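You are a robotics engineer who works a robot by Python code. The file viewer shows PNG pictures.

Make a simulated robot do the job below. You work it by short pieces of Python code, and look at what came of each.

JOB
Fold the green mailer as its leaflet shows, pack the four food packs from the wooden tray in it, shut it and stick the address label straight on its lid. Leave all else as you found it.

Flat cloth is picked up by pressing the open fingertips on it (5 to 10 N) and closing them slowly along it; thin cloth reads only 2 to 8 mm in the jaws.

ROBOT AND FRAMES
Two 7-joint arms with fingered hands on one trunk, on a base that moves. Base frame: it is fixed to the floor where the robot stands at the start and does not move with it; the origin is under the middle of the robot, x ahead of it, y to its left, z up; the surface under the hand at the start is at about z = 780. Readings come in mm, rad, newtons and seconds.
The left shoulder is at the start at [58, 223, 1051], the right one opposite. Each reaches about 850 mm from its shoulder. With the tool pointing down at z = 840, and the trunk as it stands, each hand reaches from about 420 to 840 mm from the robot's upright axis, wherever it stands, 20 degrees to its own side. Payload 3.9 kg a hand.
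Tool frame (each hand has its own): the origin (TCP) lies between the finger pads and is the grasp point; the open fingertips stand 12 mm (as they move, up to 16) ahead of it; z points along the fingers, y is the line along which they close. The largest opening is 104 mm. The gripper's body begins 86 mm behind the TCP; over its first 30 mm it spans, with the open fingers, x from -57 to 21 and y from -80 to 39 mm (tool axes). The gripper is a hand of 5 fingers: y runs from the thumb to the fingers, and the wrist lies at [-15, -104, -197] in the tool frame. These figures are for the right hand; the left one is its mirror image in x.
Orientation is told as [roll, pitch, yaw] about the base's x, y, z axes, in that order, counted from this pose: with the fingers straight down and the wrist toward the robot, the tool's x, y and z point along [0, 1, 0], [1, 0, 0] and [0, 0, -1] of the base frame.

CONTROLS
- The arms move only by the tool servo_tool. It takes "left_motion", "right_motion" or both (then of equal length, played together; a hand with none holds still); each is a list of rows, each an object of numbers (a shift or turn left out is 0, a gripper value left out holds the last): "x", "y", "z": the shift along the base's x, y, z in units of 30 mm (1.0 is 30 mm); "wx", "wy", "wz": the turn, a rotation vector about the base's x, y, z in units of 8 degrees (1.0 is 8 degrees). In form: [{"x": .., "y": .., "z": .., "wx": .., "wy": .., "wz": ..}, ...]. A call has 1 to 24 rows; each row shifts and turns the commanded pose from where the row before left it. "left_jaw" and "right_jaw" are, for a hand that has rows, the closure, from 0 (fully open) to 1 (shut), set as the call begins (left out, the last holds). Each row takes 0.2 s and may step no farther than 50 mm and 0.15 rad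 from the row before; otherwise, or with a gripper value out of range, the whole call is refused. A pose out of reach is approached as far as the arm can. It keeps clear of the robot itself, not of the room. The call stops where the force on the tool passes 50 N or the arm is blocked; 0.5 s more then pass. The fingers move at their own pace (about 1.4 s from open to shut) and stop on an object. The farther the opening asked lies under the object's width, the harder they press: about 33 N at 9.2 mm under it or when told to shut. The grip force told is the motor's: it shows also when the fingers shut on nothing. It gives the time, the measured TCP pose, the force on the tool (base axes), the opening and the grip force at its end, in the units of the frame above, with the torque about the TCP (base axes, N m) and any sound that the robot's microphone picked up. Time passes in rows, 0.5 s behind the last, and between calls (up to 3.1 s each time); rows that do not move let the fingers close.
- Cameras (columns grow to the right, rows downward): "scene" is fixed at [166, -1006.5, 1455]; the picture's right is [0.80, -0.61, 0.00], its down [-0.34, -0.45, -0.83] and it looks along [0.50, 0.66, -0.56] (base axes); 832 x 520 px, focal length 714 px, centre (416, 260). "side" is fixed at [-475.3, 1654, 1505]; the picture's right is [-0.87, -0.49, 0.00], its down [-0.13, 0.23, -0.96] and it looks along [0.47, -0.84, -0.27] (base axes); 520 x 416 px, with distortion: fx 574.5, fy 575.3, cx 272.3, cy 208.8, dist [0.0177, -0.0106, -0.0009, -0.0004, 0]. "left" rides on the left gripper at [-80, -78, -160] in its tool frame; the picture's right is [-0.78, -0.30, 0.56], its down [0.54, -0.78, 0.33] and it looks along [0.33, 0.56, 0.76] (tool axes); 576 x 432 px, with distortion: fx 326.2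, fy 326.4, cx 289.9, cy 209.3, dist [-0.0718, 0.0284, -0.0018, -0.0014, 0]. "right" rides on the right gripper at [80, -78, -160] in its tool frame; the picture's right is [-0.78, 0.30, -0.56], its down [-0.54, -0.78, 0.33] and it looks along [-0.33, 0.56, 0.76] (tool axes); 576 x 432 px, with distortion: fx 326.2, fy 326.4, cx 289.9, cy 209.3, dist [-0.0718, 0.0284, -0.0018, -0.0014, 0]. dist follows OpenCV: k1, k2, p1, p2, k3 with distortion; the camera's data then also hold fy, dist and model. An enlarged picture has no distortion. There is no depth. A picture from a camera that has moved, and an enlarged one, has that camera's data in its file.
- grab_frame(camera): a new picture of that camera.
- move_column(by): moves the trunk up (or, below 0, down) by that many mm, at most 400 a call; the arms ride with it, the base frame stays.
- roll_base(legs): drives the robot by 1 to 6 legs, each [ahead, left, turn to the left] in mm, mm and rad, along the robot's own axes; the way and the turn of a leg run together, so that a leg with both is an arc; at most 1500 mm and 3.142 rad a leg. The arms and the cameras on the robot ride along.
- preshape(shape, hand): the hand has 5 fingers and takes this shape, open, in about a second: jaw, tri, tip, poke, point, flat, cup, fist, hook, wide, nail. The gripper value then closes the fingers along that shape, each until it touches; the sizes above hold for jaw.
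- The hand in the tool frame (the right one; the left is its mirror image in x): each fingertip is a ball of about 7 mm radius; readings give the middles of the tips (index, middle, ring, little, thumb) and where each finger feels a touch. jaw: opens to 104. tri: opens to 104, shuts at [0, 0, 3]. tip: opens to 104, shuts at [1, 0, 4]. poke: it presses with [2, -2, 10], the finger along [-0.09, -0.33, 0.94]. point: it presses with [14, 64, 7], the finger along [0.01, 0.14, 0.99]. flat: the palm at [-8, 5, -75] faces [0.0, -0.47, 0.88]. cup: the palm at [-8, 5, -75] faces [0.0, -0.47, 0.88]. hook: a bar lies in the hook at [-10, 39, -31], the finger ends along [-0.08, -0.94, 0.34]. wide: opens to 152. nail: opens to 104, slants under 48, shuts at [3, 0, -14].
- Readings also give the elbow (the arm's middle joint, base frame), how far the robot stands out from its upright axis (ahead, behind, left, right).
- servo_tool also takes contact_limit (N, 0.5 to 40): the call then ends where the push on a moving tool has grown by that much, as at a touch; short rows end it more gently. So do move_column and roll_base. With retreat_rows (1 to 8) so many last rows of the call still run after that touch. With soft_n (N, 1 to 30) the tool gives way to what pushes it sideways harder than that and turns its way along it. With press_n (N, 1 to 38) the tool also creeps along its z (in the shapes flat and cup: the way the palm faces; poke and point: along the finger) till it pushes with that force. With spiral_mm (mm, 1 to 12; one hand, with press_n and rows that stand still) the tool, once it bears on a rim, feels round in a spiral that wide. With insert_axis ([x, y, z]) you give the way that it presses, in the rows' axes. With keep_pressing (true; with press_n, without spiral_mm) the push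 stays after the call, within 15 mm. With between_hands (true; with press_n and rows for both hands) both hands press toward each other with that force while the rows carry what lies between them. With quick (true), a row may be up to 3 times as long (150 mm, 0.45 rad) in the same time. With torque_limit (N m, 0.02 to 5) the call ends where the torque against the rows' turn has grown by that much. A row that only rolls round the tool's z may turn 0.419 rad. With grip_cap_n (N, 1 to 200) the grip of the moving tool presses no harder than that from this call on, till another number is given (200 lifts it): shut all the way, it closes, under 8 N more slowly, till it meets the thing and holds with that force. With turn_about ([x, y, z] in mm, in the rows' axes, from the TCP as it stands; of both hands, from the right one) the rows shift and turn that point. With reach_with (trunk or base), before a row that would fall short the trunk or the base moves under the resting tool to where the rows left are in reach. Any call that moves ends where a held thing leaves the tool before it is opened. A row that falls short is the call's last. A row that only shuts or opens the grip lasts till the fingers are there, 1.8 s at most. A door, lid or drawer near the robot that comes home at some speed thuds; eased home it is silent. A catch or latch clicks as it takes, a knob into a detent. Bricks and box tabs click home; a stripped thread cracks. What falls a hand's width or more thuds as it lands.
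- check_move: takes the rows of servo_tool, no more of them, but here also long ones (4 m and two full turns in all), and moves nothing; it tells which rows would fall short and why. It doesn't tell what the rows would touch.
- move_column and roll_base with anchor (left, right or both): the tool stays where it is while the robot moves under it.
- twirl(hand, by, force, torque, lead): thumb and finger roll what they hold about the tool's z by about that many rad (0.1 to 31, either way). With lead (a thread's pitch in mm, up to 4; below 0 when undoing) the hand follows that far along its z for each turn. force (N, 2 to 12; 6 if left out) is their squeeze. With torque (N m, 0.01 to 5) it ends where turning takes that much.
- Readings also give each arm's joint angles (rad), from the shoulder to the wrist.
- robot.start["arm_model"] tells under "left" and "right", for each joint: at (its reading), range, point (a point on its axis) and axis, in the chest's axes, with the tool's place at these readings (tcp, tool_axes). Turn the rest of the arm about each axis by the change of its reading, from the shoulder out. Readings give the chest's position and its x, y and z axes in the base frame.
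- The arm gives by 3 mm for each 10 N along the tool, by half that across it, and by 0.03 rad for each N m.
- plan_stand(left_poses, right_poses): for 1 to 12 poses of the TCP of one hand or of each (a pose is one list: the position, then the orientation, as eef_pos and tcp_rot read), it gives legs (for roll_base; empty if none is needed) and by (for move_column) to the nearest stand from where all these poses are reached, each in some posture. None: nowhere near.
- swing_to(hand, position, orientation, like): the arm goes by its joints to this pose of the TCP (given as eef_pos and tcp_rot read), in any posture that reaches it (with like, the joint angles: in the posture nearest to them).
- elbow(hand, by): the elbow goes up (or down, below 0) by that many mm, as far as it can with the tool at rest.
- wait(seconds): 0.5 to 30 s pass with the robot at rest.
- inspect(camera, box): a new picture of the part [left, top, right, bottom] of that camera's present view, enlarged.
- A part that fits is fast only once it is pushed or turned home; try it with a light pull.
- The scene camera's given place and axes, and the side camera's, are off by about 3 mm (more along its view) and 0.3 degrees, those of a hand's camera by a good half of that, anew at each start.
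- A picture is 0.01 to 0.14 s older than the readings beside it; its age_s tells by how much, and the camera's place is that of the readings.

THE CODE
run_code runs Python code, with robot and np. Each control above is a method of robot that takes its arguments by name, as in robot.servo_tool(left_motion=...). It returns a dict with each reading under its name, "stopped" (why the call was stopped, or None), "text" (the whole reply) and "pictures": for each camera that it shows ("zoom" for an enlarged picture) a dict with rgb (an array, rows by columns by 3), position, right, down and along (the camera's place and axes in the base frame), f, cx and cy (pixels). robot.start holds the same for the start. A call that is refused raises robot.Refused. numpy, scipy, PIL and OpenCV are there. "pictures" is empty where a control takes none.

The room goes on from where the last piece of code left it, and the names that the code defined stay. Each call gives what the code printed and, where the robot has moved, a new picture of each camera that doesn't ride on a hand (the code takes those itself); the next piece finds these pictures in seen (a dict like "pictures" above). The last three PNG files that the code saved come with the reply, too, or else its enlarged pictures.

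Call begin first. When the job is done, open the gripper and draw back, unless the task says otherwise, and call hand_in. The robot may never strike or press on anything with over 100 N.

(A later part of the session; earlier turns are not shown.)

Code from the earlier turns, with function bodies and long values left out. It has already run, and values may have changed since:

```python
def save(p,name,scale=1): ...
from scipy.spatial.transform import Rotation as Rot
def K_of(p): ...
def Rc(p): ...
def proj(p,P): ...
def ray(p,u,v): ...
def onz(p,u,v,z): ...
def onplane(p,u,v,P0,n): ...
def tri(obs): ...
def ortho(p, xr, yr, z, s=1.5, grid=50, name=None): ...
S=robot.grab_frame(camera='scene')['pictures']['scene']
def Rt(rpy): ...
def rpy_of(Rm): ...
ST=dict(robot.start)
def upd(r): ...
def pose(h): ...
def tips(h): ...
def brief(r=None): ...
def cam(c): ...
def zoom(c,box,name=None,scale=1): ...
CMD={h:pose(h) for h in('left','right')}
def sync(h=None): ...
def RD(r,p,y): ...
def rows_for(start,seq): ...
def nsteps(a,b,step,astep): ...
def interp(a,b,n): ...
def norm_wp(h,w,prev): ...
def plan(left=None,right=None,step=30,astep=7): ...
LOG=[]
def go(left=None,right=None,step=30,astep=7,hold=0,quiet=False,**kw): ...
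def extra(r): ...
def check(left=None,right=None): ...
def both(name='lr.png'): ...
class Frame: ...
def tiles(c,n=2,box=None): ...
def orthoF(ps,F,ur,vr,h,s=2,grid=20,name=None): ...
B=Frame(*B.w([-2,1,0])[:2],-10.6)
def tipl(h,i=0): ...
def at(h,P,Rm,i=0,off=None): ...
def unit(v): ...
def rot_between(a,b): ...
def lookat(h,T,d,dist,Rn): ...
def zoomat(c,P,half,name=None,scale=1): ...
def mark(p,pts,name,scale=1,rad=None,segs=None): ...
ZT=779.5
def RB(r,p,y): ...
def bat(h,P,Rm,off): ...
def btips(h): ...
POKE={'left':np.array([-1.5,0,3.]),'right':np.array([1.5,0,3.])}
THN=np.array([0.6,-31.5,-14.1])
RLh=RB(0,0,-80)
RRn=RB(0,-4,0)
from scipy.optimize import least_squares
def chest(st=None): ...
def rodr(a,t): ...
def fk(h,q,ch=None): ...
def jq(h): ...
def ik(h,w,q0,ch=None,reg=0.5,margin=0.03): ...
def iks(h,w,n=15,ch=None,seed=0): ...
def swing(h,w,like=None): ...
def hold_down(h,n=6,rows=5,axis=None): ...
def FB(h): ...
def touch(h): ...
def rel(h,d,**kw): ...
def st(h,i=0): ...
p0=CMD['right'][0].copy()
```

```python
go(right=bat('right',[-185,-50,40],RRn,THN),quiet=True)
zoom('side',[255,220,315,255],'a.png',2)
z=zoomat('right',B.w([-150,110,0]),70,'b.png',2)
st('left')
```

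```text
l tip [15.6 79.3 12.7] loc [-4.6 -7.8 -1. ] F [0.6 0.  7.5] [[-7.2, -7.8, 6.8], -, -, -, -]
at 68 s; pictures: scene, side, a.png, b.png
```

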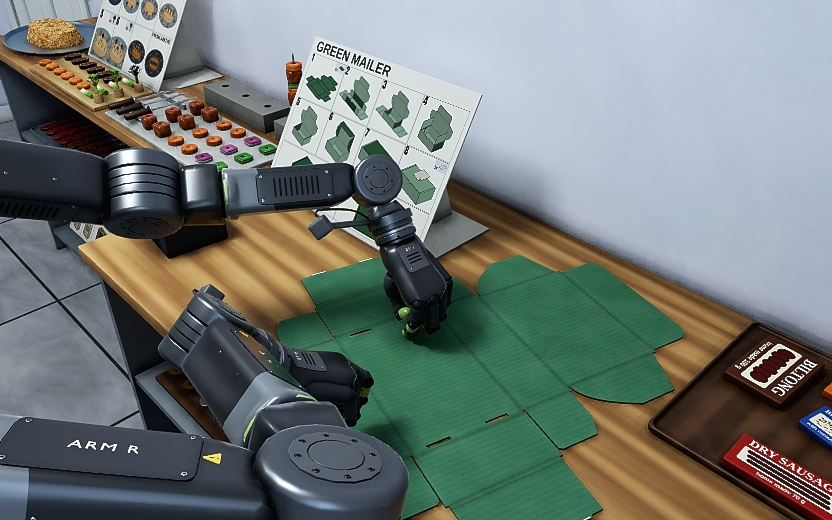

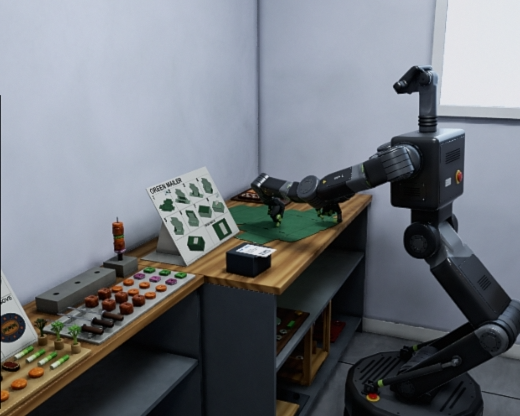

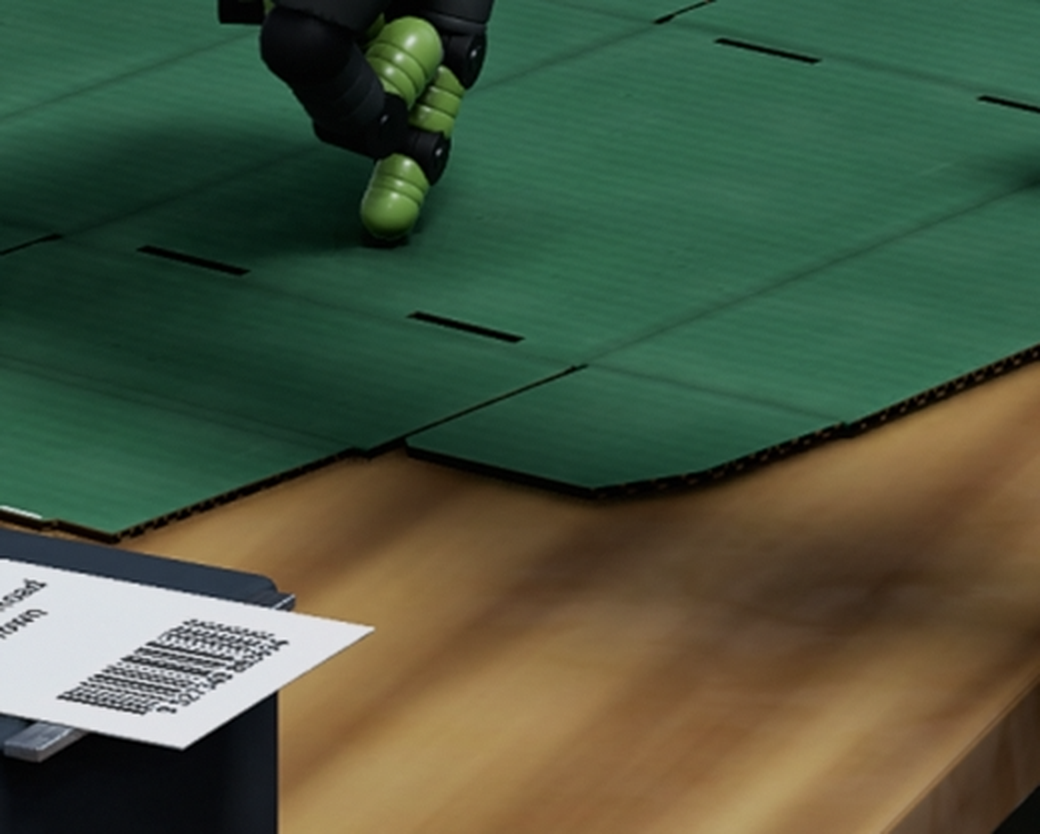

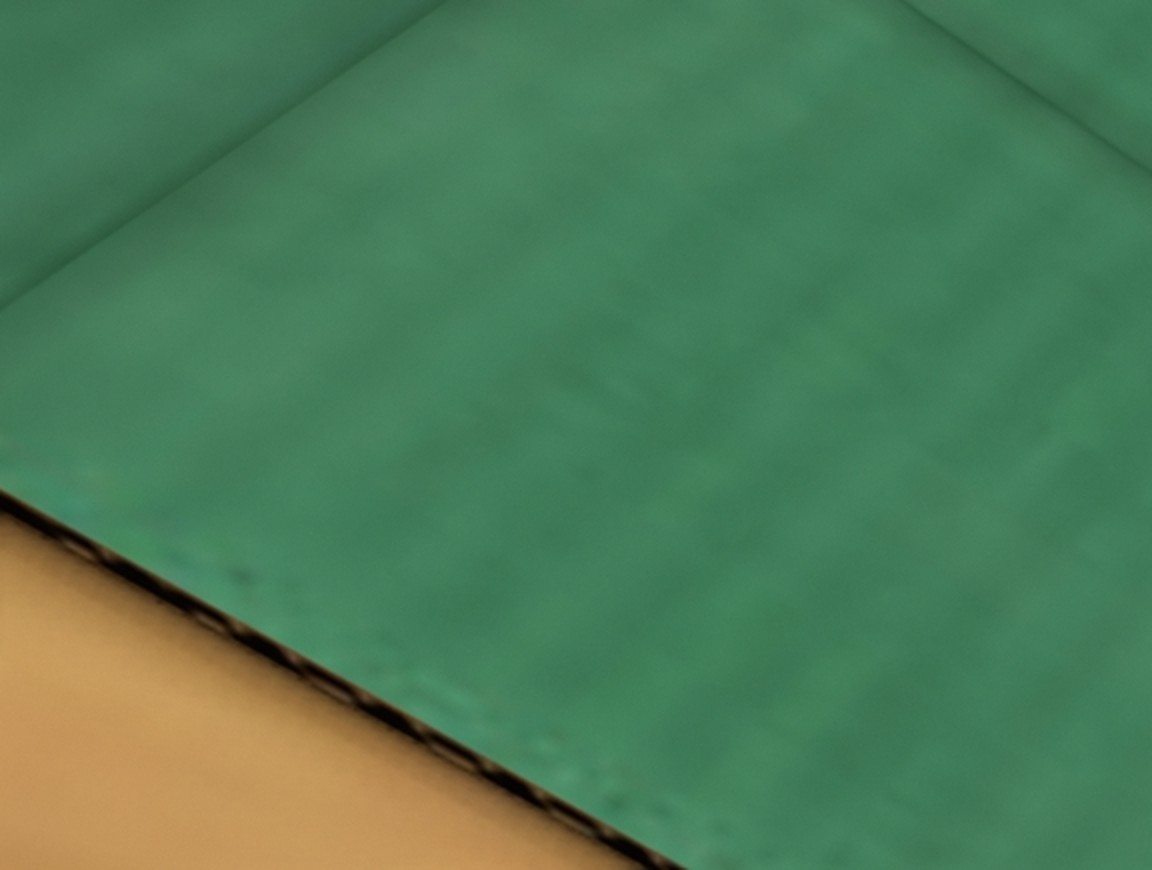

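```python
# scene camera correction from the flat blank (start picture)
B0=Frame(608,-445,-10.6,780); Bi=Frame(606.2,-443.6,-10.6,779.5)
seen_pts=[(39.5,123.3),(-44,123.3),(39.5,-111),(-44,-111),(308.5,117.5),(308.5,-107.5),(-159.5,126),(-159.5,-115.5),(71,290.5),(70.5,-280)]
true_pts=[(42,117.5),(-42,117.5),(42,-117.5),(-42,-117.5),(311,113),(311,-113),(-157.5,120.5),(-157.5,-120.5),(73.5,285),(73.5,-285)]
uvs=proj(S,B0.w([(a,b,3) for a,b in seen_pts])); Ptrue=Bi.w([(a,b,2.5) for a,b in true_pts])
def corr(p,x):
    q=dict(p); Q=Rot.from_rotvec(x[:3]).as_matrix()
    for k in('right','down','along'): q[k]=Q@np.array(p[k])
    q['position']=np.array(p['position'])+x[3:]; return q
s=least_squares(lambda x:np.r_[(proj(corr(S,x),Ptrue)-uvs).ravel()/0.5,x[:3]/0.005,x[3:]/3],np.zeros(6)); XS=s.x; print(np.degrees(XS[:3]).round(2).tolist(),XS[3:],np.abs(s.fun[:20]).max())
XC={'scene':XS}
_cam=lambda c: robot.grab_frame(camera=c)['pictures'][c]
def cam(c):
    p=_cam(c); return corr(p,XC[c]) if c in XC else p
def zoom(c,box,name=None,scale=1):
    p=robot.inspect(camera=c,box=[int(b) for b in box])['pictures']['zoom']
    if name: save(p,name,scale)
    return corr(p,XC[c]) if c in XC else p
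HZ=1.3
def hinge(P,ax,deg):
    Q=rodr(unit(ax),np.radians(deg)); T=np.eye(4); T[:3,:3]=Q; T[:3,3]=np.array(P)-Q@np.array(P); return T
ANG=dict(f=0,b=0,lid=0,tuck=0,efL=0,efR=0,ebL=0,ebR=0,sL=0,sR=0,rL=0,rR=0,dL=0,dR=0)
def panels(A):
    out={}; I=np.eye(4)
    out['base']=(I,[(-79,-123.5),(79,-123.5),(79,123.5),(-79,123.5)])
    Tf=hinge([-79,0,HZ],[0,1,0],A['f']); Tb=hinge([79,0,HZ],[0,-1,0],A['b']); Tl=Tb@hinge([157,0,HZ],[0,-1,0],A['lid'])
    out['f']=(Tf,[(-79,-120.5),(-157.5,-120.5),(-157.5,-10),(-148,0),(-157.5,10),(-157.5,120.5),(-79,120.5)])
    out['b']=(Tb,[(79,-120.5),(157,-120.5),(157,120.5),(79,120.5)])
    out['lid']=(Tl,[(157,-113),(311,-113),(311,113),(157,113)])
    out['tuck']=(Tl@hinge([311,0,HZ],[0,-1,0],A['tuck']),[(311,-108),(364,-108),(378,-102),(384,-88),(384,88),(378,102),(364,108),(311,108)])
    for n,s in(('L',1),('R',-1)):
        out['ef'+n]=(Tf@hinge([0,s*120.5,HZ],[s,0,0],A['ef'+n]),[(-82,s*120.5),(-82,s*195.5),(-140,s*195.5),(-152,s*171),(-155,s*120.5)])
        out['eb'+n]=(Tb@hinge([0,s*120.5,HZ],[s,0,0],A['eb'+n]),[(82,s*120.5),(82,s*195.5),(140,s*195.5),(152,s*171),(155,s*120.5)])
        Ts=hinge([0,s*123.5,HZ],[s,0,0],A['s'+n]); T1=Ts@hinge([0,s*203,HZ],[s,0,0],A['r'+n]/2); T2=T1@hinge([0,s*209.3,HZ],[s,0,0],A['r'+n]/2)
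        out['s'+n]=(Ts,[(-80.5,s*123.5),(80.5,s*123.5),(80.5,s*203),(-80.5,s*203)])
        out['r'+n]=(T2,[(-76,s*209.3),(76,s*209.3),(73.5,s*285),(-73.5,s*285)])
        out['d'+n]=(Tl@hinge([0,s*113,HZ],[s,0,0],A['d'+n]),[(159,s*113),(163,s*130),(177,s*149),(198,s*166),(225,s*181.5),(282,s*181.5),(305,s*113)])
        for k in(-1,1): out['slot'+n+str(k)]=(I,[(k*42-16,s*115.2),(k*42+16,s*115.2),(k*42+16,s*119.7),(k*42-16,s*119.7)])
    return out
def ppt(name,uv,A=None,h=HZ):
    T=panels(A or ANG)[name][0]; return (T@np.array([uv[0],uv[1],h,1]))[:3]
def wire(F=None,A=None,h=2.5):
    F=F or B; segs=[]
    for k,(T,poly) in panels(A or ANG).items():
        P=np.array([(a,b,h,1) for a,b in poly+poly[:1]])@T.T
        P=np.vstack([np.linspace(P[i,:3],P[i+1,:3],6) for i in range(len(P)-1)])
        segs.append(F.w(P))
    return segs
def over(p,name,scale=1.5,F=None,A=None,pts=None): return mark(p,pts,name,scale,segs=wire(F,A))
over(corr(S,XS),'a.png')
over(cam('scene'),'b.png')
```

```text
[-0.1, -0.02, 0.0] [-1.  -3.6  0.2] 1.3330990845590804
at 68 s; pictures: a.png, b.png
```

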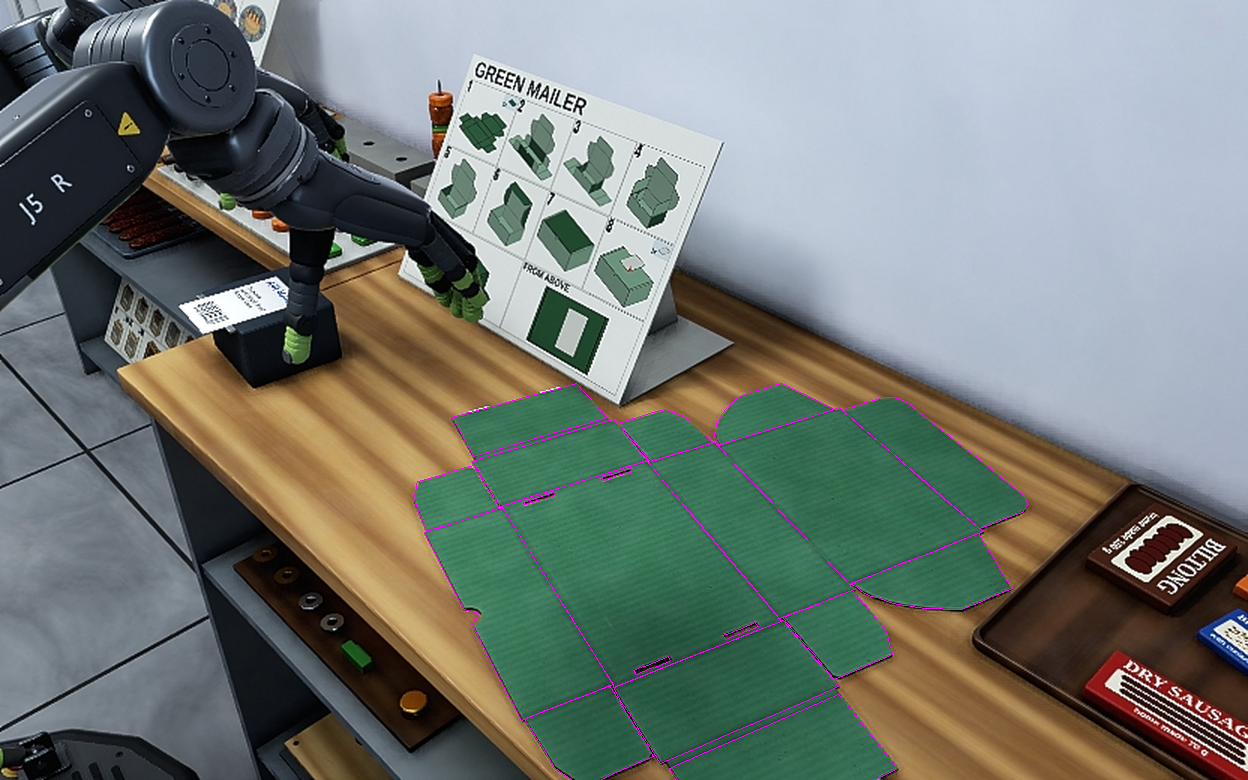

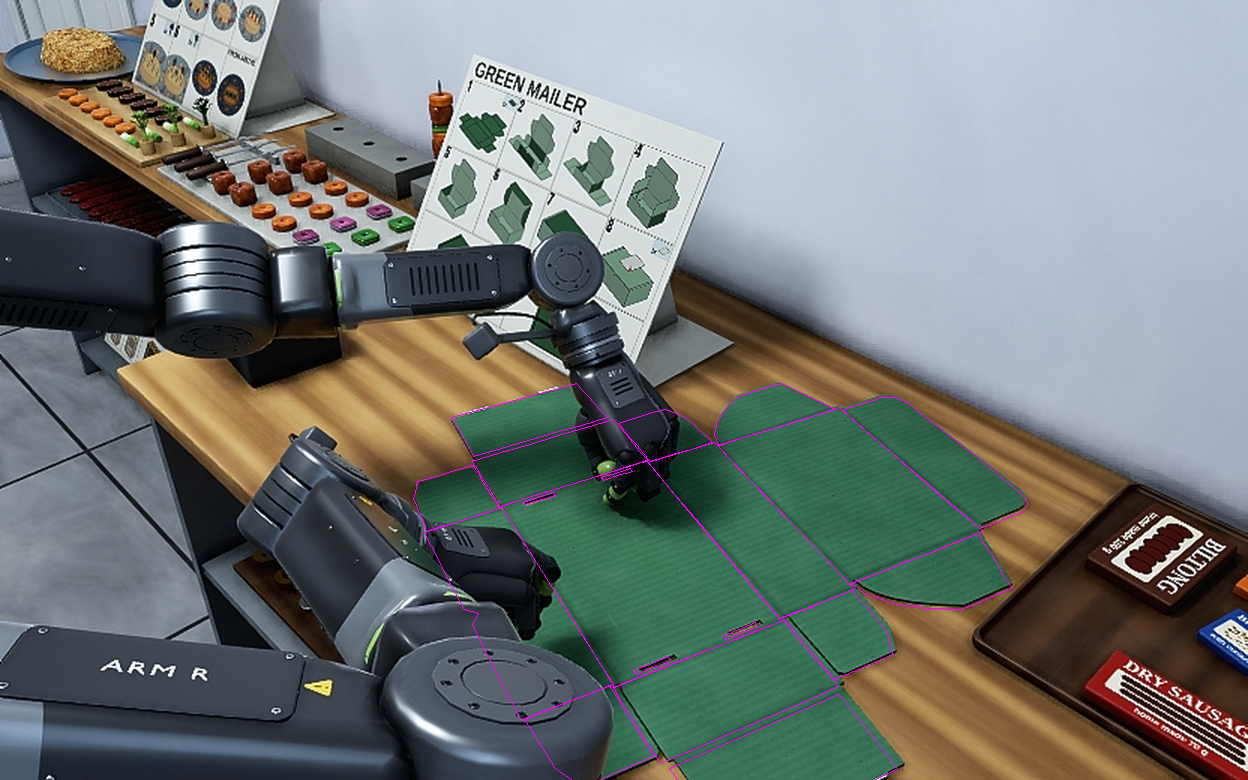

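```python
def fitB(obs,free=(),setB=True,fixpose=False):
    # obs: (pic, panel, (u,v), (px,py)) ; fits x,y,yaw and the named crease angles
    global B
    def mk(x):
        A=dict(ANG); A.update({k:x[3+i] for i,k in enumerate(free)}); return Frame(x[0],x[1],x[2],ZT),A
    x0=np.r_[B.o[0],B.o[1],B.deg,[ANG[k] for k in free]]
    def f(x):
        F,A=mk(x); return np.r_[np.concatenate([(proj(p,F.w(ppt(n,uv,A,2.5)))[0]-np.array(px))/p['f']*np.linalg.norm(p['position']-B.o) for p,n,uv,px in obs]),(x-x0)[:3]*(10 if fixpose else 0.005),(x-x0)[3:]*0.002]
    s=least_squares(f,x0); F,A=mk(s.x); print(F,{k:round(A[k],1) for k in free},'res mm',np.linalg.norm(s.fun[:2*len(obs)].reshape(-1,2),axis=1))
    if setB: B=F; ANG.update(A)
    return F,A
rel('left',[0,0,25])
go(right=bat('right',[-150,-200,150],RRn,THN),quiet=True)
RLp=RB(0,-22,-80)
go(left=bat('left',[0,10,30],RLp,POKE['left']),hold=2,quiet=True)
go(left=bat('left',[0,10,5],RLp,POKE['left']),step=3,contact_limit=2,quiet=True); st('left')
hold_down('left',3,axis=[0,0,-1]); st('left')
pl=CMD['left'][0].copy()
r=go(left=(pl+B.R@np.array([-70,0,0]),RLp),step=5,hold=2,press_n=3,insert_axis=[0,0,-1],keep_pressing=True); sync('left'); st('left')
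Sp=cam('scene'); orthoF(Sp,B,(-260,400),(-310,310),2.5,s=1.5,name='a.png')
```

```text
!! off left 8.2 0.3
left_mean force: [0.11, -0.27, 0.43]
right_mean force: [-0.02, -0.53, -0.33]
left_touch: [[-4.7, 1.1, 9.6], -, -, -, -]
stopped in row 7 (left hand): the force on the tool changed by as much as was asked; the commanded pose now lies on the row's line, as far along as the tool got
l tip [-2.3 12.   9.5] loc [-2.4 -0.4  2.3] F [-0.5  0.7  1.2] [[-4.7, 1.1, 9.6], -, -, -, -] stopped in row 7 (left hand): the force on the tool changed by as much as was asked; the commanded pose now lies on the row's line, as far along as the tool got
hold left [-1.1 10.8  8.7] [0.14, 1.0, 2.7] left_mean force: [0.14, 1.0, 2.7] | left_still pressing with: 3 | left_touch: [[-3.7, 2.3, 11.5], -, -, -, -] | right_mean force: [-0.26, -0.16, 0.0]
l tip [-1.1 10.8  8.7] loc [-2.6  0.9  3.4] F [-0.   1.   2.7] [[-3.7, 2.3, 11.5], -, -, -, -] 
L p=[ 541.1 -417.5  791.5] rpy=[  0.  -22.3 -90.4] F=[-0.5 -0.1  3.3] w=0.0 g=0.1 elb=[ 291. -104.  903.]
R p=[ 453.1 -619.   916.9] rpy=[  0.1  -4.  -10.6] F=[ 0.3 -0.4  0.3] w=46.8 g=0.1 elb=[ 170. -868. 1143.]
t=78.6 stopped=None
left_mean force: [1.37, 0.08, 3.05]
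left_still pressing with: 3
left_touch: [[-4.4, -0.5, 9.5], -, -, -, -]
right_mean force: [-0.1, -0.06, 0.04]
l tip [-71.6  13.4   9.5] loc [-2.8 -1.1  2.3] F [1.3 0.3 3. ] [[-4.4, -0.5, 9.5], -, -, -, -]
at 79 s; pictures: scene, side, a.png
```

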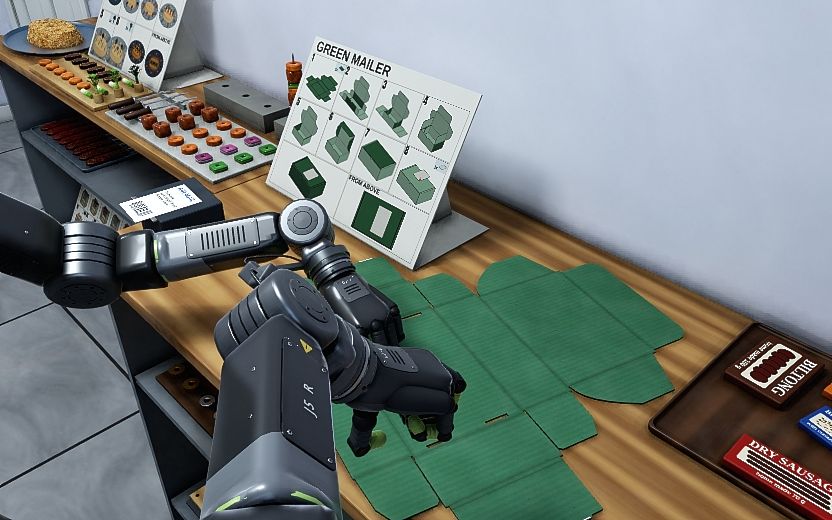

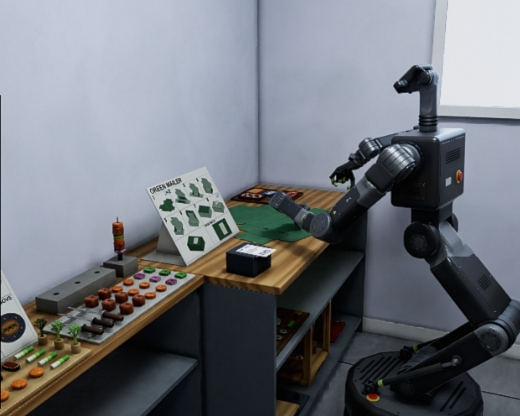

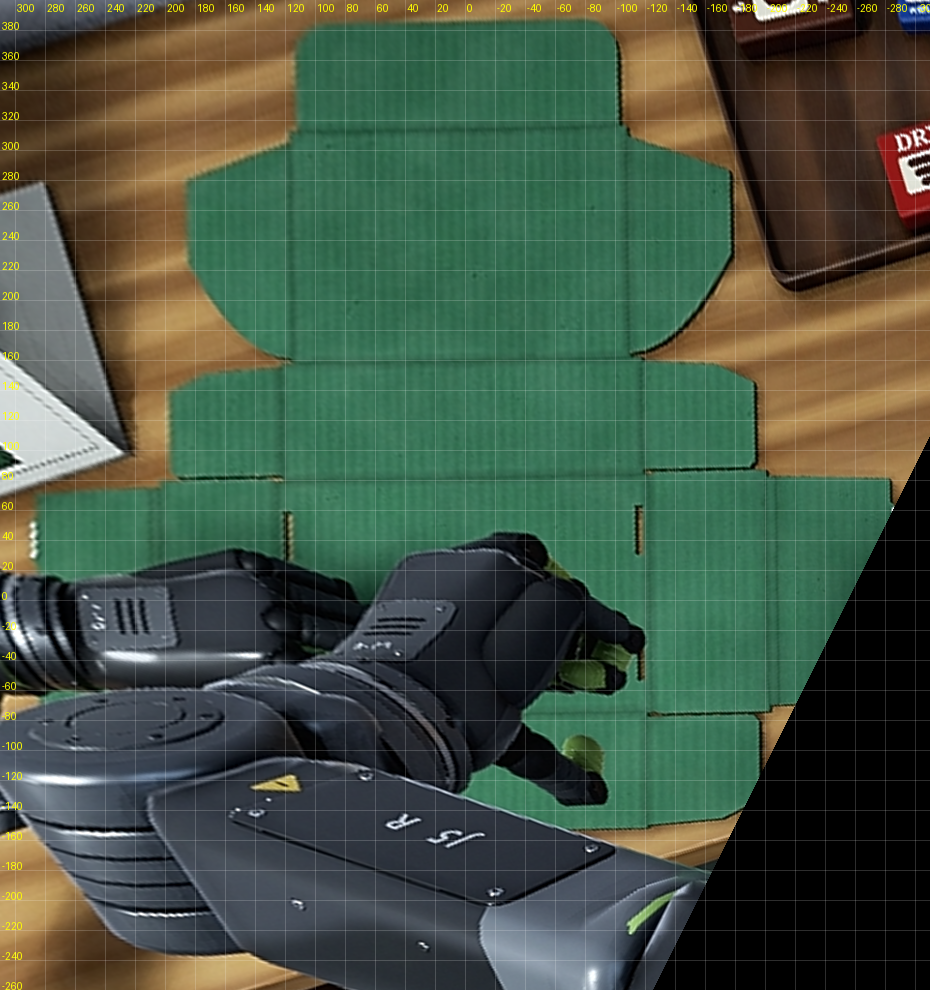

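```python
def settle(h,k=0.5):
    # blend the commanded pose toward the measured one (free air only)
    CMD[h]=(CMD[h][0]+k*(pose(h)[0]-CMD[h][0]),CMD[h][1])
def shape(h,s,jaw=None):
    r=upd(robot.preshape(shape=s,hand=h)); LOG.append(r['text'])
    kw={} if jaw is None else {h+'_jaw':jaw}
    r=go(**{h:CMD[h]},hold=3,quiet=True,**kw); print(h,s,ST[h+'_width'],ST[h+'_fingertips'])
go(left=(CMD['left'][0]+[0,0,60],RB(0,-12,-80)),quiet=True); settle('left',1)
shape('left','point'); settle('left')
PNT={'left':np.array([-14,63,0.]),'right':np.array([14,63,0.])}
RLp=RB(0,-12,-80)
go(left=bat('left',[0,10,30],RLp,PNT['left']),hold=2); settle('left')
go(left=bat('left',[0,10,3],RLp,PNT['left']),step=3,contact_limit=2,quiet=True); st('left')
hold_down('left',5,axis=[0,0,-1]); st('left')
pl=CMD['left'][0].copy()
r=go(left=(pl+B.R@np.array([-25,0,0]),RLp),step=4,hold=2,press_n=5,insert_axis=[0,0,-1],keep_pressing=True); sync('left'); st('left')
Sp=cam('scene'); orthoF(Sp,B,(-260,400),(-310,310),2.5,s=1.5,name='a.png')
```

```text
left point 0.0 [[-14.2, 62.8, 0.3], [10.2, -7.6, -56.9], [25.6, -8.9, -62.8], [36.8, -9.7, -66.4], [-17.8, 30.5, -27.8]]
L p=[ 621.6 -371.1  798.1] rpy=[ -0.1 -11.7 -90.5] F=[ 0.   0.6 -0.7] w=0.0 g=0.2 elb=[ 353. -126.  974.]
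R p=[ 453.3 -619.1  916.8] rpy=[  0.1  -4.  -10.6] F=[-0.6 -0.4  0.6] w=46.8 g=0.1 elb=[ 170. -868. 1143.]
t=83.7 stopped=None
left_mean force: [0.13, 0.25, -0.52]
right_mean force: [0.13, -0.21, -0.07]
left_touch: [[-14.2, 61.8, 6.0], -, -, -, -]
stopped in row 10 (left hand): the force on the tool changed by as much as was asked; the commanded pose now lies on the row's line, as far along as the tool got
l tip [0.9 8.7 8.9] loc [-14.2  62.8   0.3] F [-0.3 -0.3  1.3] [[-14.2, 61.8, 6.0], -, -, -, -] stopped in row 10 (left hand): the force on the tool changed by as much as was asked; the commanded pose now lies on the row's line, as far along as the tool got
hold left [-0.2  7.6  8.2] [0.07, 0.32, 3.08] left_mean force: [0.07, 0.32, 3.08] | left_still pressing with: 5 | left_touch: [[-13.9, 63.4, 4.2], -, -, -, -] | right_mean force: [0.14, -0.05, 0.08]
l tip [-0.2  7.6  8.2] loc [-13.5  63.9  -0.1] F [0.  0.3 3.1] [[-13.9, 63.4, 4.2], -, -, -, -] 
L p=[ 599.7 -368.9  774.6] rpy=[ -0.2 -12.5 -90.2] F=[ 1.3 -0.3  4.7] w=0.0 g=0.1 elb=[ 330. -114.  948.]
R p=[ 453.2 -619.1  916.9] rpy=[  0.1  -4.  -10.6] F=[ 0.  -0.7 -0.4] w=46.8 g=0.0 elb=[ 170. -868. 1143.]
t=89.7 stopped=None
left_mean force: [1.96, -0.63, 5.34]
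left_still pressing with: 5
left_touch: [[-13.6, 61.2, 4.5], -, -, -, -]
right_mean force: [-0.28, -0.3, 0.39]
l tip [-22.4   8.7   8.3] loc [-13.7  63.5   0.6] F [ 2.  -0.3  5.3] [[-13.6, 61.2, 4.5], -, -, -, -]
at 90 s; pictures: scene, side, a.png
```

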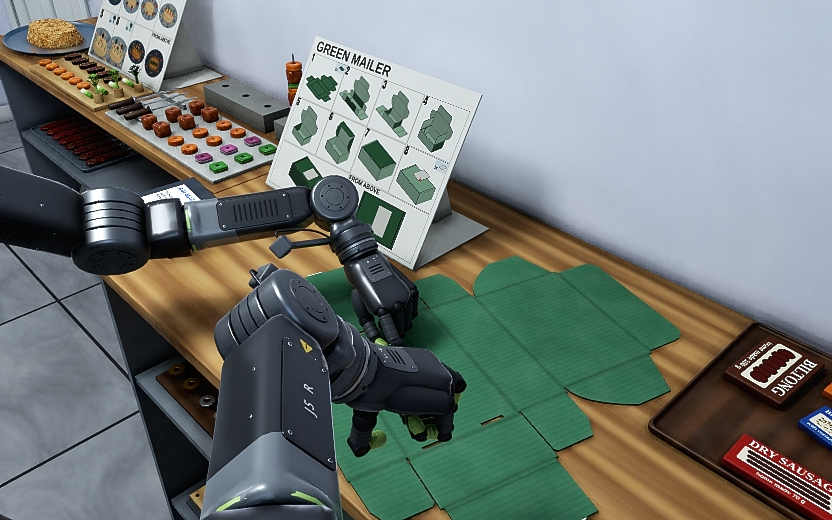

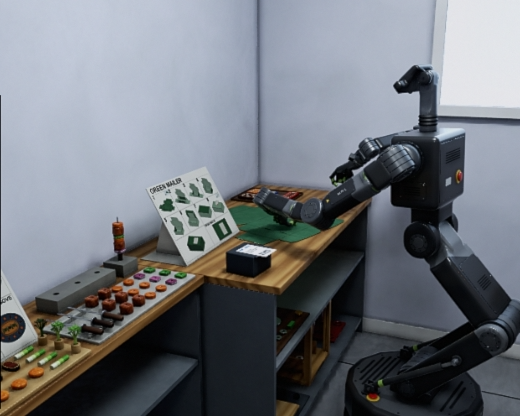

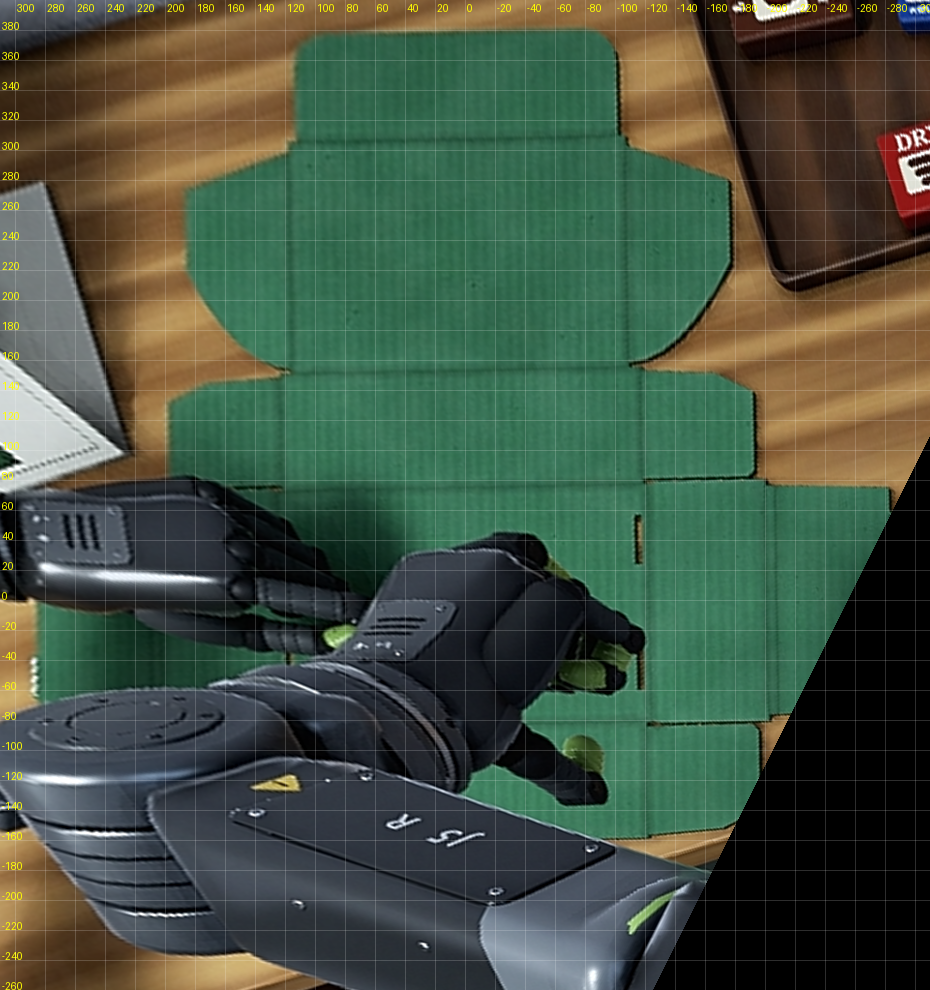

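```python
hold_down('left',13,rows=8,axis=[0,0,-1]); st('left')
pl=CMD['left'][0].copy()
r=go(left=(pl+B.R@np.array([-30,0,0]),RLp),step=4,hold=2,press_n=13,insert_axis=[0,0,-1],keep_pressing=True); sync('left'); st('left')
Sp=cam('scene'); orthoF(Sp,B,(-260,400),(-310,310),2.5,s=1.5,name='a.png')
```

```text
hold left [-22.9   8.6   7.8] [1.75, 1.15, 10.74] left_mean force: [1.75, 1.15, 10.74] | left_still pressing with: 13 | left_touch: [[-13.9, 61.6, 4.3], -, -, -, -] | right_mean force: [0.0, 0.05, 0.07]
l tip [-22.9   8.6   7.8] loc [-13.7  63.5   0.6] F [ 1.5  1.5 10.7] [[-13.9, 61.6, 4.3], -, -, -, -] 
L p=[ 572.  -364.7  772.9] rpy=[ -0.2 -12.5 -90. ] F=[ 5.3 -2.4 14. ] w=0.0 g=0.1 elb=[310. -91. 927.]
R p=[ 452.9 -618.9  917. ] rpy=[  0.1  -4.  -10.6] F=[1.2 0.5 0.3] w=46.8 g=0.1 elb=[ 170. -868. 1143.]
t=94.2 stopped=None
left_mean force: [5.23, -1.05, 14.38]
left_still pressing with: 13
left_touch: [[-13.8, 63.9, 4.4], -, -, -, -]
right_mean force: [-0.01, 0.12, 0.05]
l tip [-50.1   6.8   6.8] loc [-13.8  64.4   0.6] F [ 5.3 -0.1 14.4] [[-13.8, 63.9, 4.4], -, -, -, -]
at 94 s; pictures: scene, side, a.png
```

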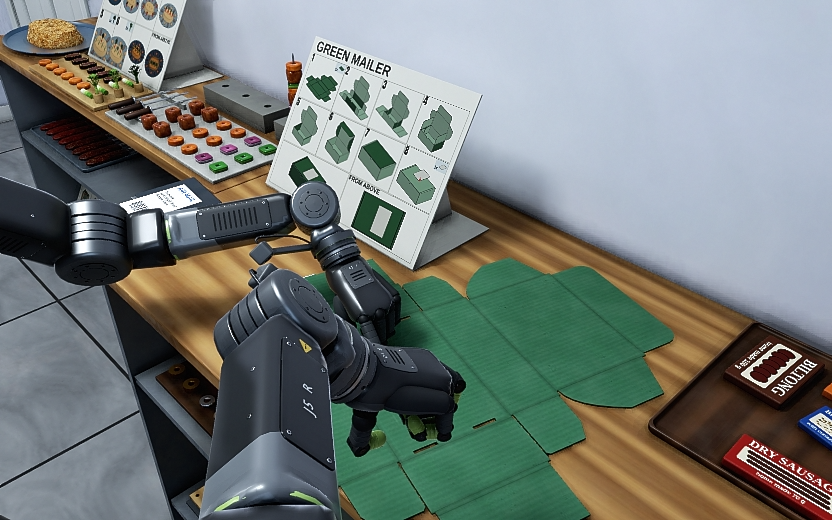

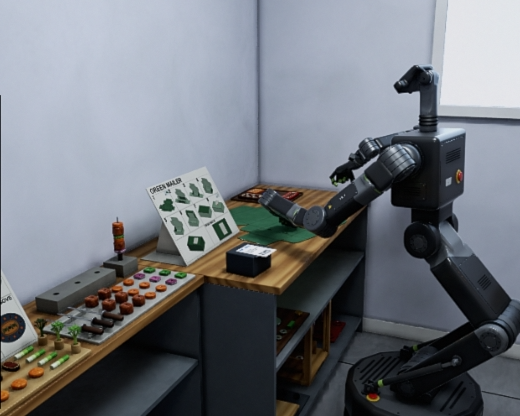

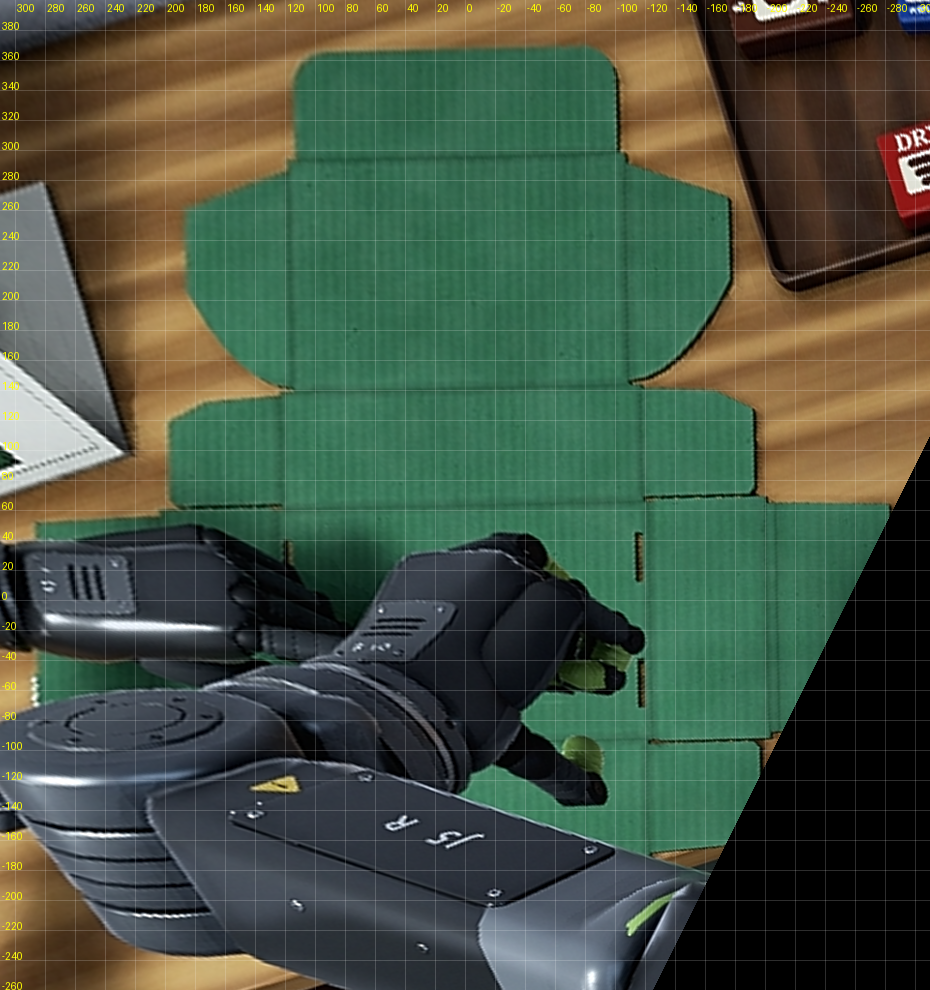

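```python
go(left=(pose('left')[0]+[0,0,25],RLp),quiet=True,hold=1); sync('left')
go(left=bat('left',[45,5,25],RLp,PNT['left']),quiet=True); settle('left')
go(left=bat('left',[45,5,3],RLp,PNT['left']),step=3,contact_limit=3,quiet=True)
hold_down('left',14,rows=6,axis=[0,0,-1])
pl=CMD['left'][0].copy()
r=go(left=(pl+B.R@np.array([-105,0,0]),RLp),step=5,hold=2,press_n=14,insert_axis=[0,0,-1],keep_pressing=True); sync('left'); st('left')
Sp=cam('scene'); orthoF(Sp,B,(-260,400),(-310,310),2.5,s=1.5,name='a.png')
```

```text
!! off left 10.9 2.3

!! off left 15.0 0.3
left hand out of reach, approached as far as the arm can: row 4 (row 4: the arm is stretched; short by 16.0 mm and 0.0 rad)
!! off left 26.8 0.4
left hand out of reach, approached as far as the arm can: row 2 (row 2: the arm is stretched; short by 4.0 mm and 0.0 rad)
hold left [27.2  5.7 16.2] [-0.3, -0.19, -0.42] left_mean force: [-0.3, -0.19, -0.42] | left_still pressing with: 14 | left hand out of reach, approached as far as the arm can: row 2 (row 2: the arm is stretched; short by 0.0 mm and 0.0 rad) | right_mean force: [0.35, 0.14, 0.01]
!! off left 9.6 2.0
left_mean force: [5.14, -1.15, 14.41]
left_still pressing with: 14
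left_touch: [[-14.5, 61.5, 5.0], -, -, -, -]
right_mean force: [-0.12, 0.41, 0.21]
L p=[ 548.  -365.3  773.5] rpy=[  0.3 -13.9 -90.1] F=[ 5.6 -1.1 15.4] w=96.0 g=0.0 elb=[290. -84. 912.]
R p=[ 452.9 -618.8  917.1] rpy=[  0.1  -4.  -10.6] F=[ 0.5 -0.2  0.2] w=46.8 g=0.1 elb=[ 170. -868. 1143.]
t=103.5 stopped=None
l tip [-75.    5.    8.4] loc [-14.5  61.4   0.3] F [ 5.3 -0.2 14.4] [[-14.5, 61.5, 5.0], -, -, -, -]
at 103 s; pictures: scene, side, a.png
```

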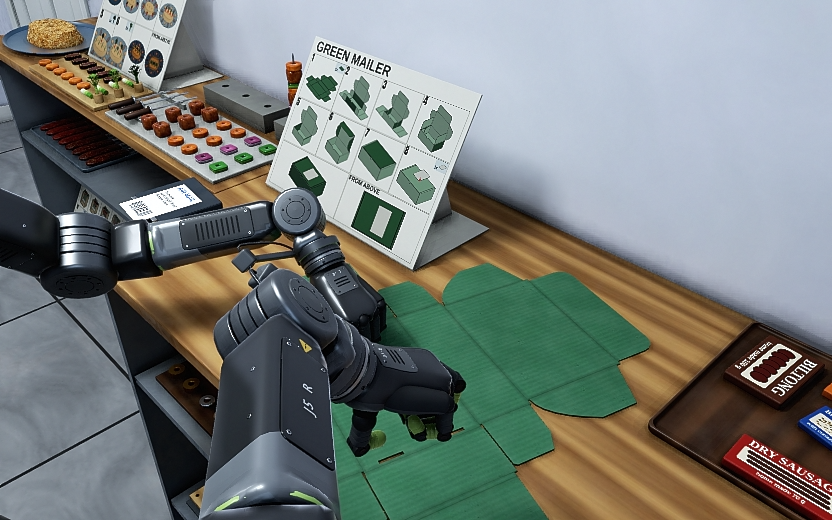

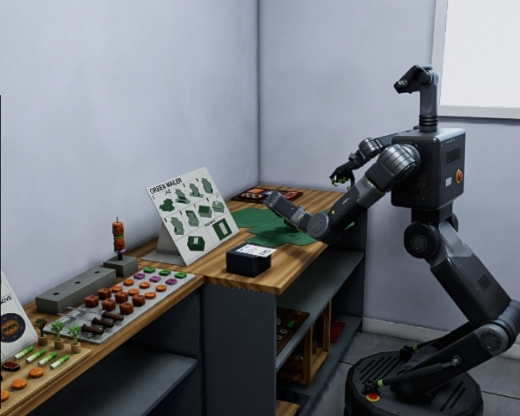

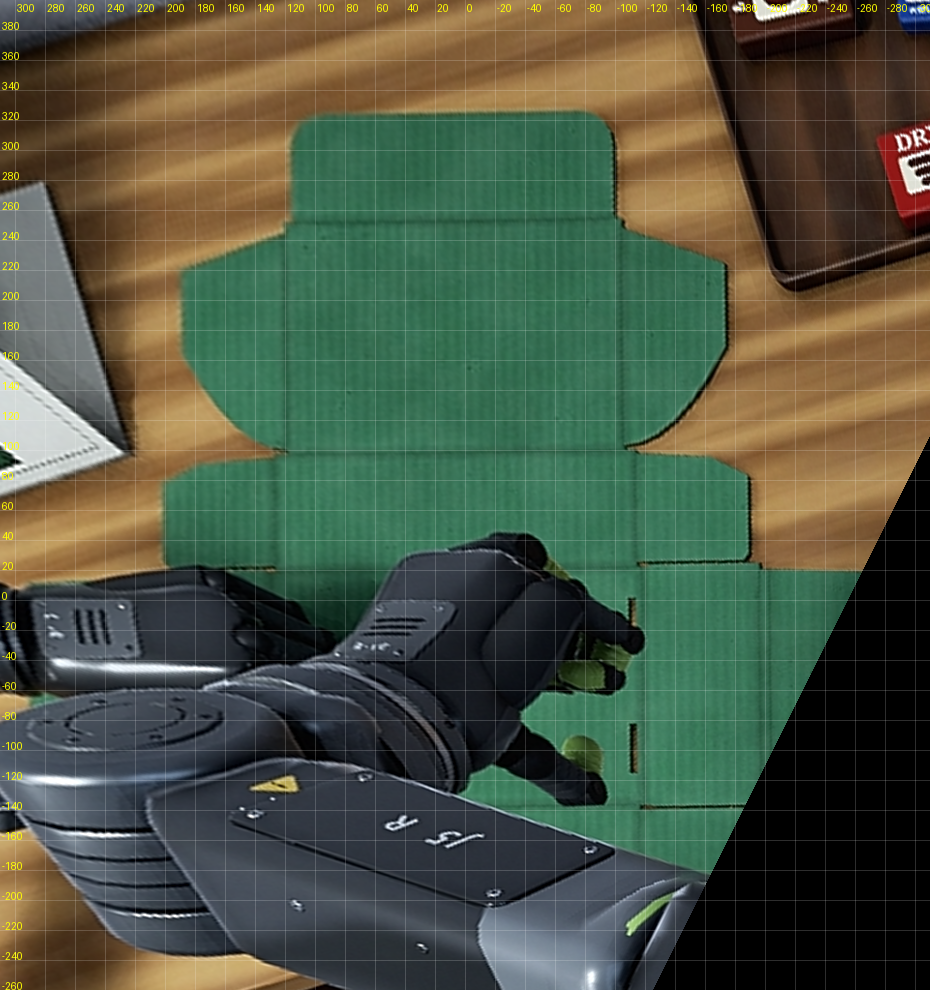

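```python
B=Frame(*B.w([-58,7,0])[:2],-10.1,ZT); print(B)
def lift_off(h,dz=25):
    go(**{h:(CMD[h][0]+[0,0,dz],CMD[h][1])},quiet=True,hold=1); sync(h)
def press_at(h,P,Rm,off,n=10,zapp=22):
    go(**{h:bat(h,[P[0],P[1],zapp],Rm,off)},quiet=True); settle(h)
    go(**{h:bat(h,[P[0],P[1],2],Rm,off)},step=3,contact_limit=2.5,quiet=True)
    hold_down(h,n,rows=6,axis=[0,0,-1])
lift_off('left')
RLp=RB(0,-5,-80)
press_at('left',[20,10],RLp,PNT['left'],12)
RR1=RB(0,-30,25)
ws=[bat('right',[-185,-100,80],RR1,THN),bat('right',[-185,-100,-13],RR1,THN),bat('right',[-146,-100,-13],RR1,THN)]
print(check(right=ws))
q=jq('right')
for w in ws:
    q,e=ik('right',w,q); print(q.round(2).tolist(),round(e,1),fk('right',q)[2][[3,5]])
```

```text
Frame(550.5,-426.1,-10.10,779.5)
!! off left 11.1 2.5

left_touch: [[-14.5, 62.2, 6.2], -, -, -, -]
stopped in row 7 (left hand): the force on the tool changed by as much as was asked; the commanded pose now lies on the row's line, as far along as the tool got
hold left [20.3  8.8  7.5] [-0.19, 2.47, 8.59] left_mean force: [-0.19, 2.47, 8.59] | left_still pressing with: 12 | left_touch: [[-14.6, 64.4, 3.7], -, -, -, -] | right_mean force: [-0.1, 0.11, -0.03]
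every row is in reach
right fingertips at the last pose, as now bent (base frame): [[441.0, -484.0, 797.0], [398.0, -506.0, 809.0], [396.0, -523.0, 814.0], [395.0, -535.0, 820.0], [389.0, -499.0, 767.0]]
[1.18, 0.9, -1.89, 2.45, -0.34, -1.23, 1.63] 0.0 [[ 179.9 -841.3 1049.2]
 [ 205.2 -547.   981.6]]
[1.0, 0.83, -1.96, 2.2, -0.6, -1.15, 1.79] 0.0 [[ 174.8 -824.5 1006.6]
 [ 205.2 -547.   888.6]]
[1.06, 0.82, -1.93, 2.11, -0.53, -1.05, 1.81] 0.0 [[ 186.2 -822.5 1016.5]
 [ 243.6 -553.8  888.6]]
at 109 s; pictures: scene, side
```

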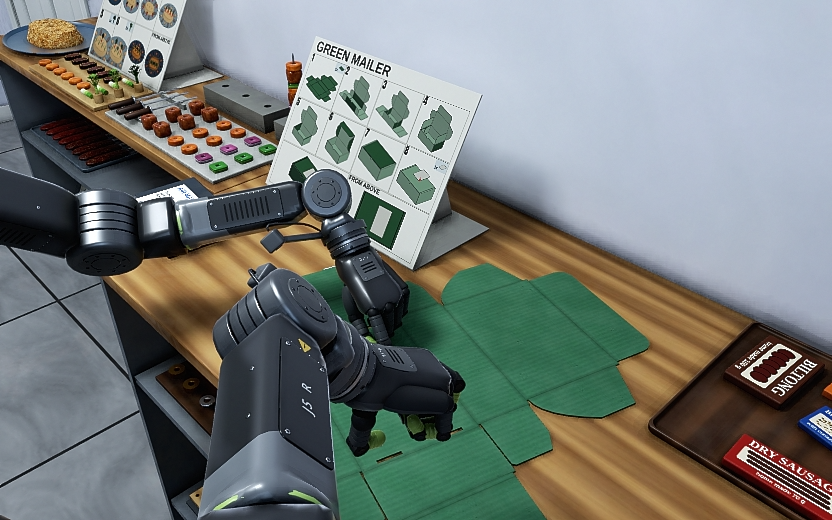

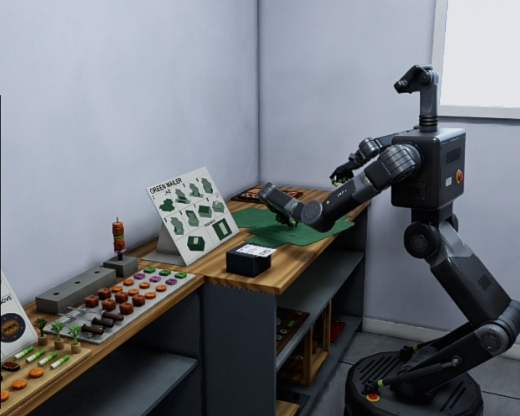

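```python
THN=tipl('right',4); print(THN)
ws=[bat('right',[-185,-100,70],RR1,THN),bat('right',[-185,-100,-13],RR1,THN)]
go(right=ws[0],quiet=True); settle('right')
go(right=ws[1],step=8,contact_limit=4,quiet=True); st('right',4)
if not ST['stopped']:
    go(right=bat('right',[-148,-100,-13],RR1,THN),step=5,contact_limit=4,quiet=True); st('right',4)
    zoomat('right',B.w([-150,-100,0]),120,'a.png',1.5)
    def arc_f(th,rho,off=9): 
        t=np.radians(th); return np.array([-79-rho*np.cos(t)-off*np.sin(t),0,HZ+rho*np.sin(t)-off*np.cos(t)])
    for th in (3,8,15,25,35):
        go(right=bat('right',arc_f(th,69)+[0,-100,0],RR1,THN),step=5,hold=3,quiet=True); print(th,end=' '); st('right',4)
    zoomat('right',B.w([-130,-60,30]),200,'b.png',1.5)
    zoom('side',[240,180,360,270],'c.png',2)
```

```text
[  0.  -30.5 -15.2]
r tip [-186.5 -100.2  -12. ] loc [  0.  -30.5 -15.2] F [ 0.4 -0.7 -0.1]  
r tip [-147.2  -99.1  -12.8] loc [  0.  -30.5 -15.2] F [-0.3 -0.5 -0.7]  
3 r tip [-149.5  -99.    -6.8] loc [  1.3 -32.  -14.3] F [ 0.  -0.1 -0.4]  
8 r tip [-150.   -98.2    0.6] loc [  1.3 -32.  -14.3] F [ 0.1  0.3 -1.1] [-, -, -, -, [2.0, -28.2, -20.5]] 
15 r tip [-149.6  -99.     6.5] loc [  1.3 -32.  -14.3] F [-0.1  0.2 -2.6] [-, -, -, -, [-0.3, -28.1, -19.4]] 
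25 r tip [-145.5 -100.1   19.2] loc [  0.  -31.1 -15.4] F [-1.8 -0.3 -3.8] [-, -, -, -, [-0.2, -27.4, -19.2]] 
35 r tip [-140.6  -99.5   29.7] loc [  1.  -32.4 -14.2] F [-2.  -1.  -3.6] [-, -, -, -, [0.0, -26.6, -18.1]]
at 125 s; pictures: scene, side, a.png, b.png, c.png
```

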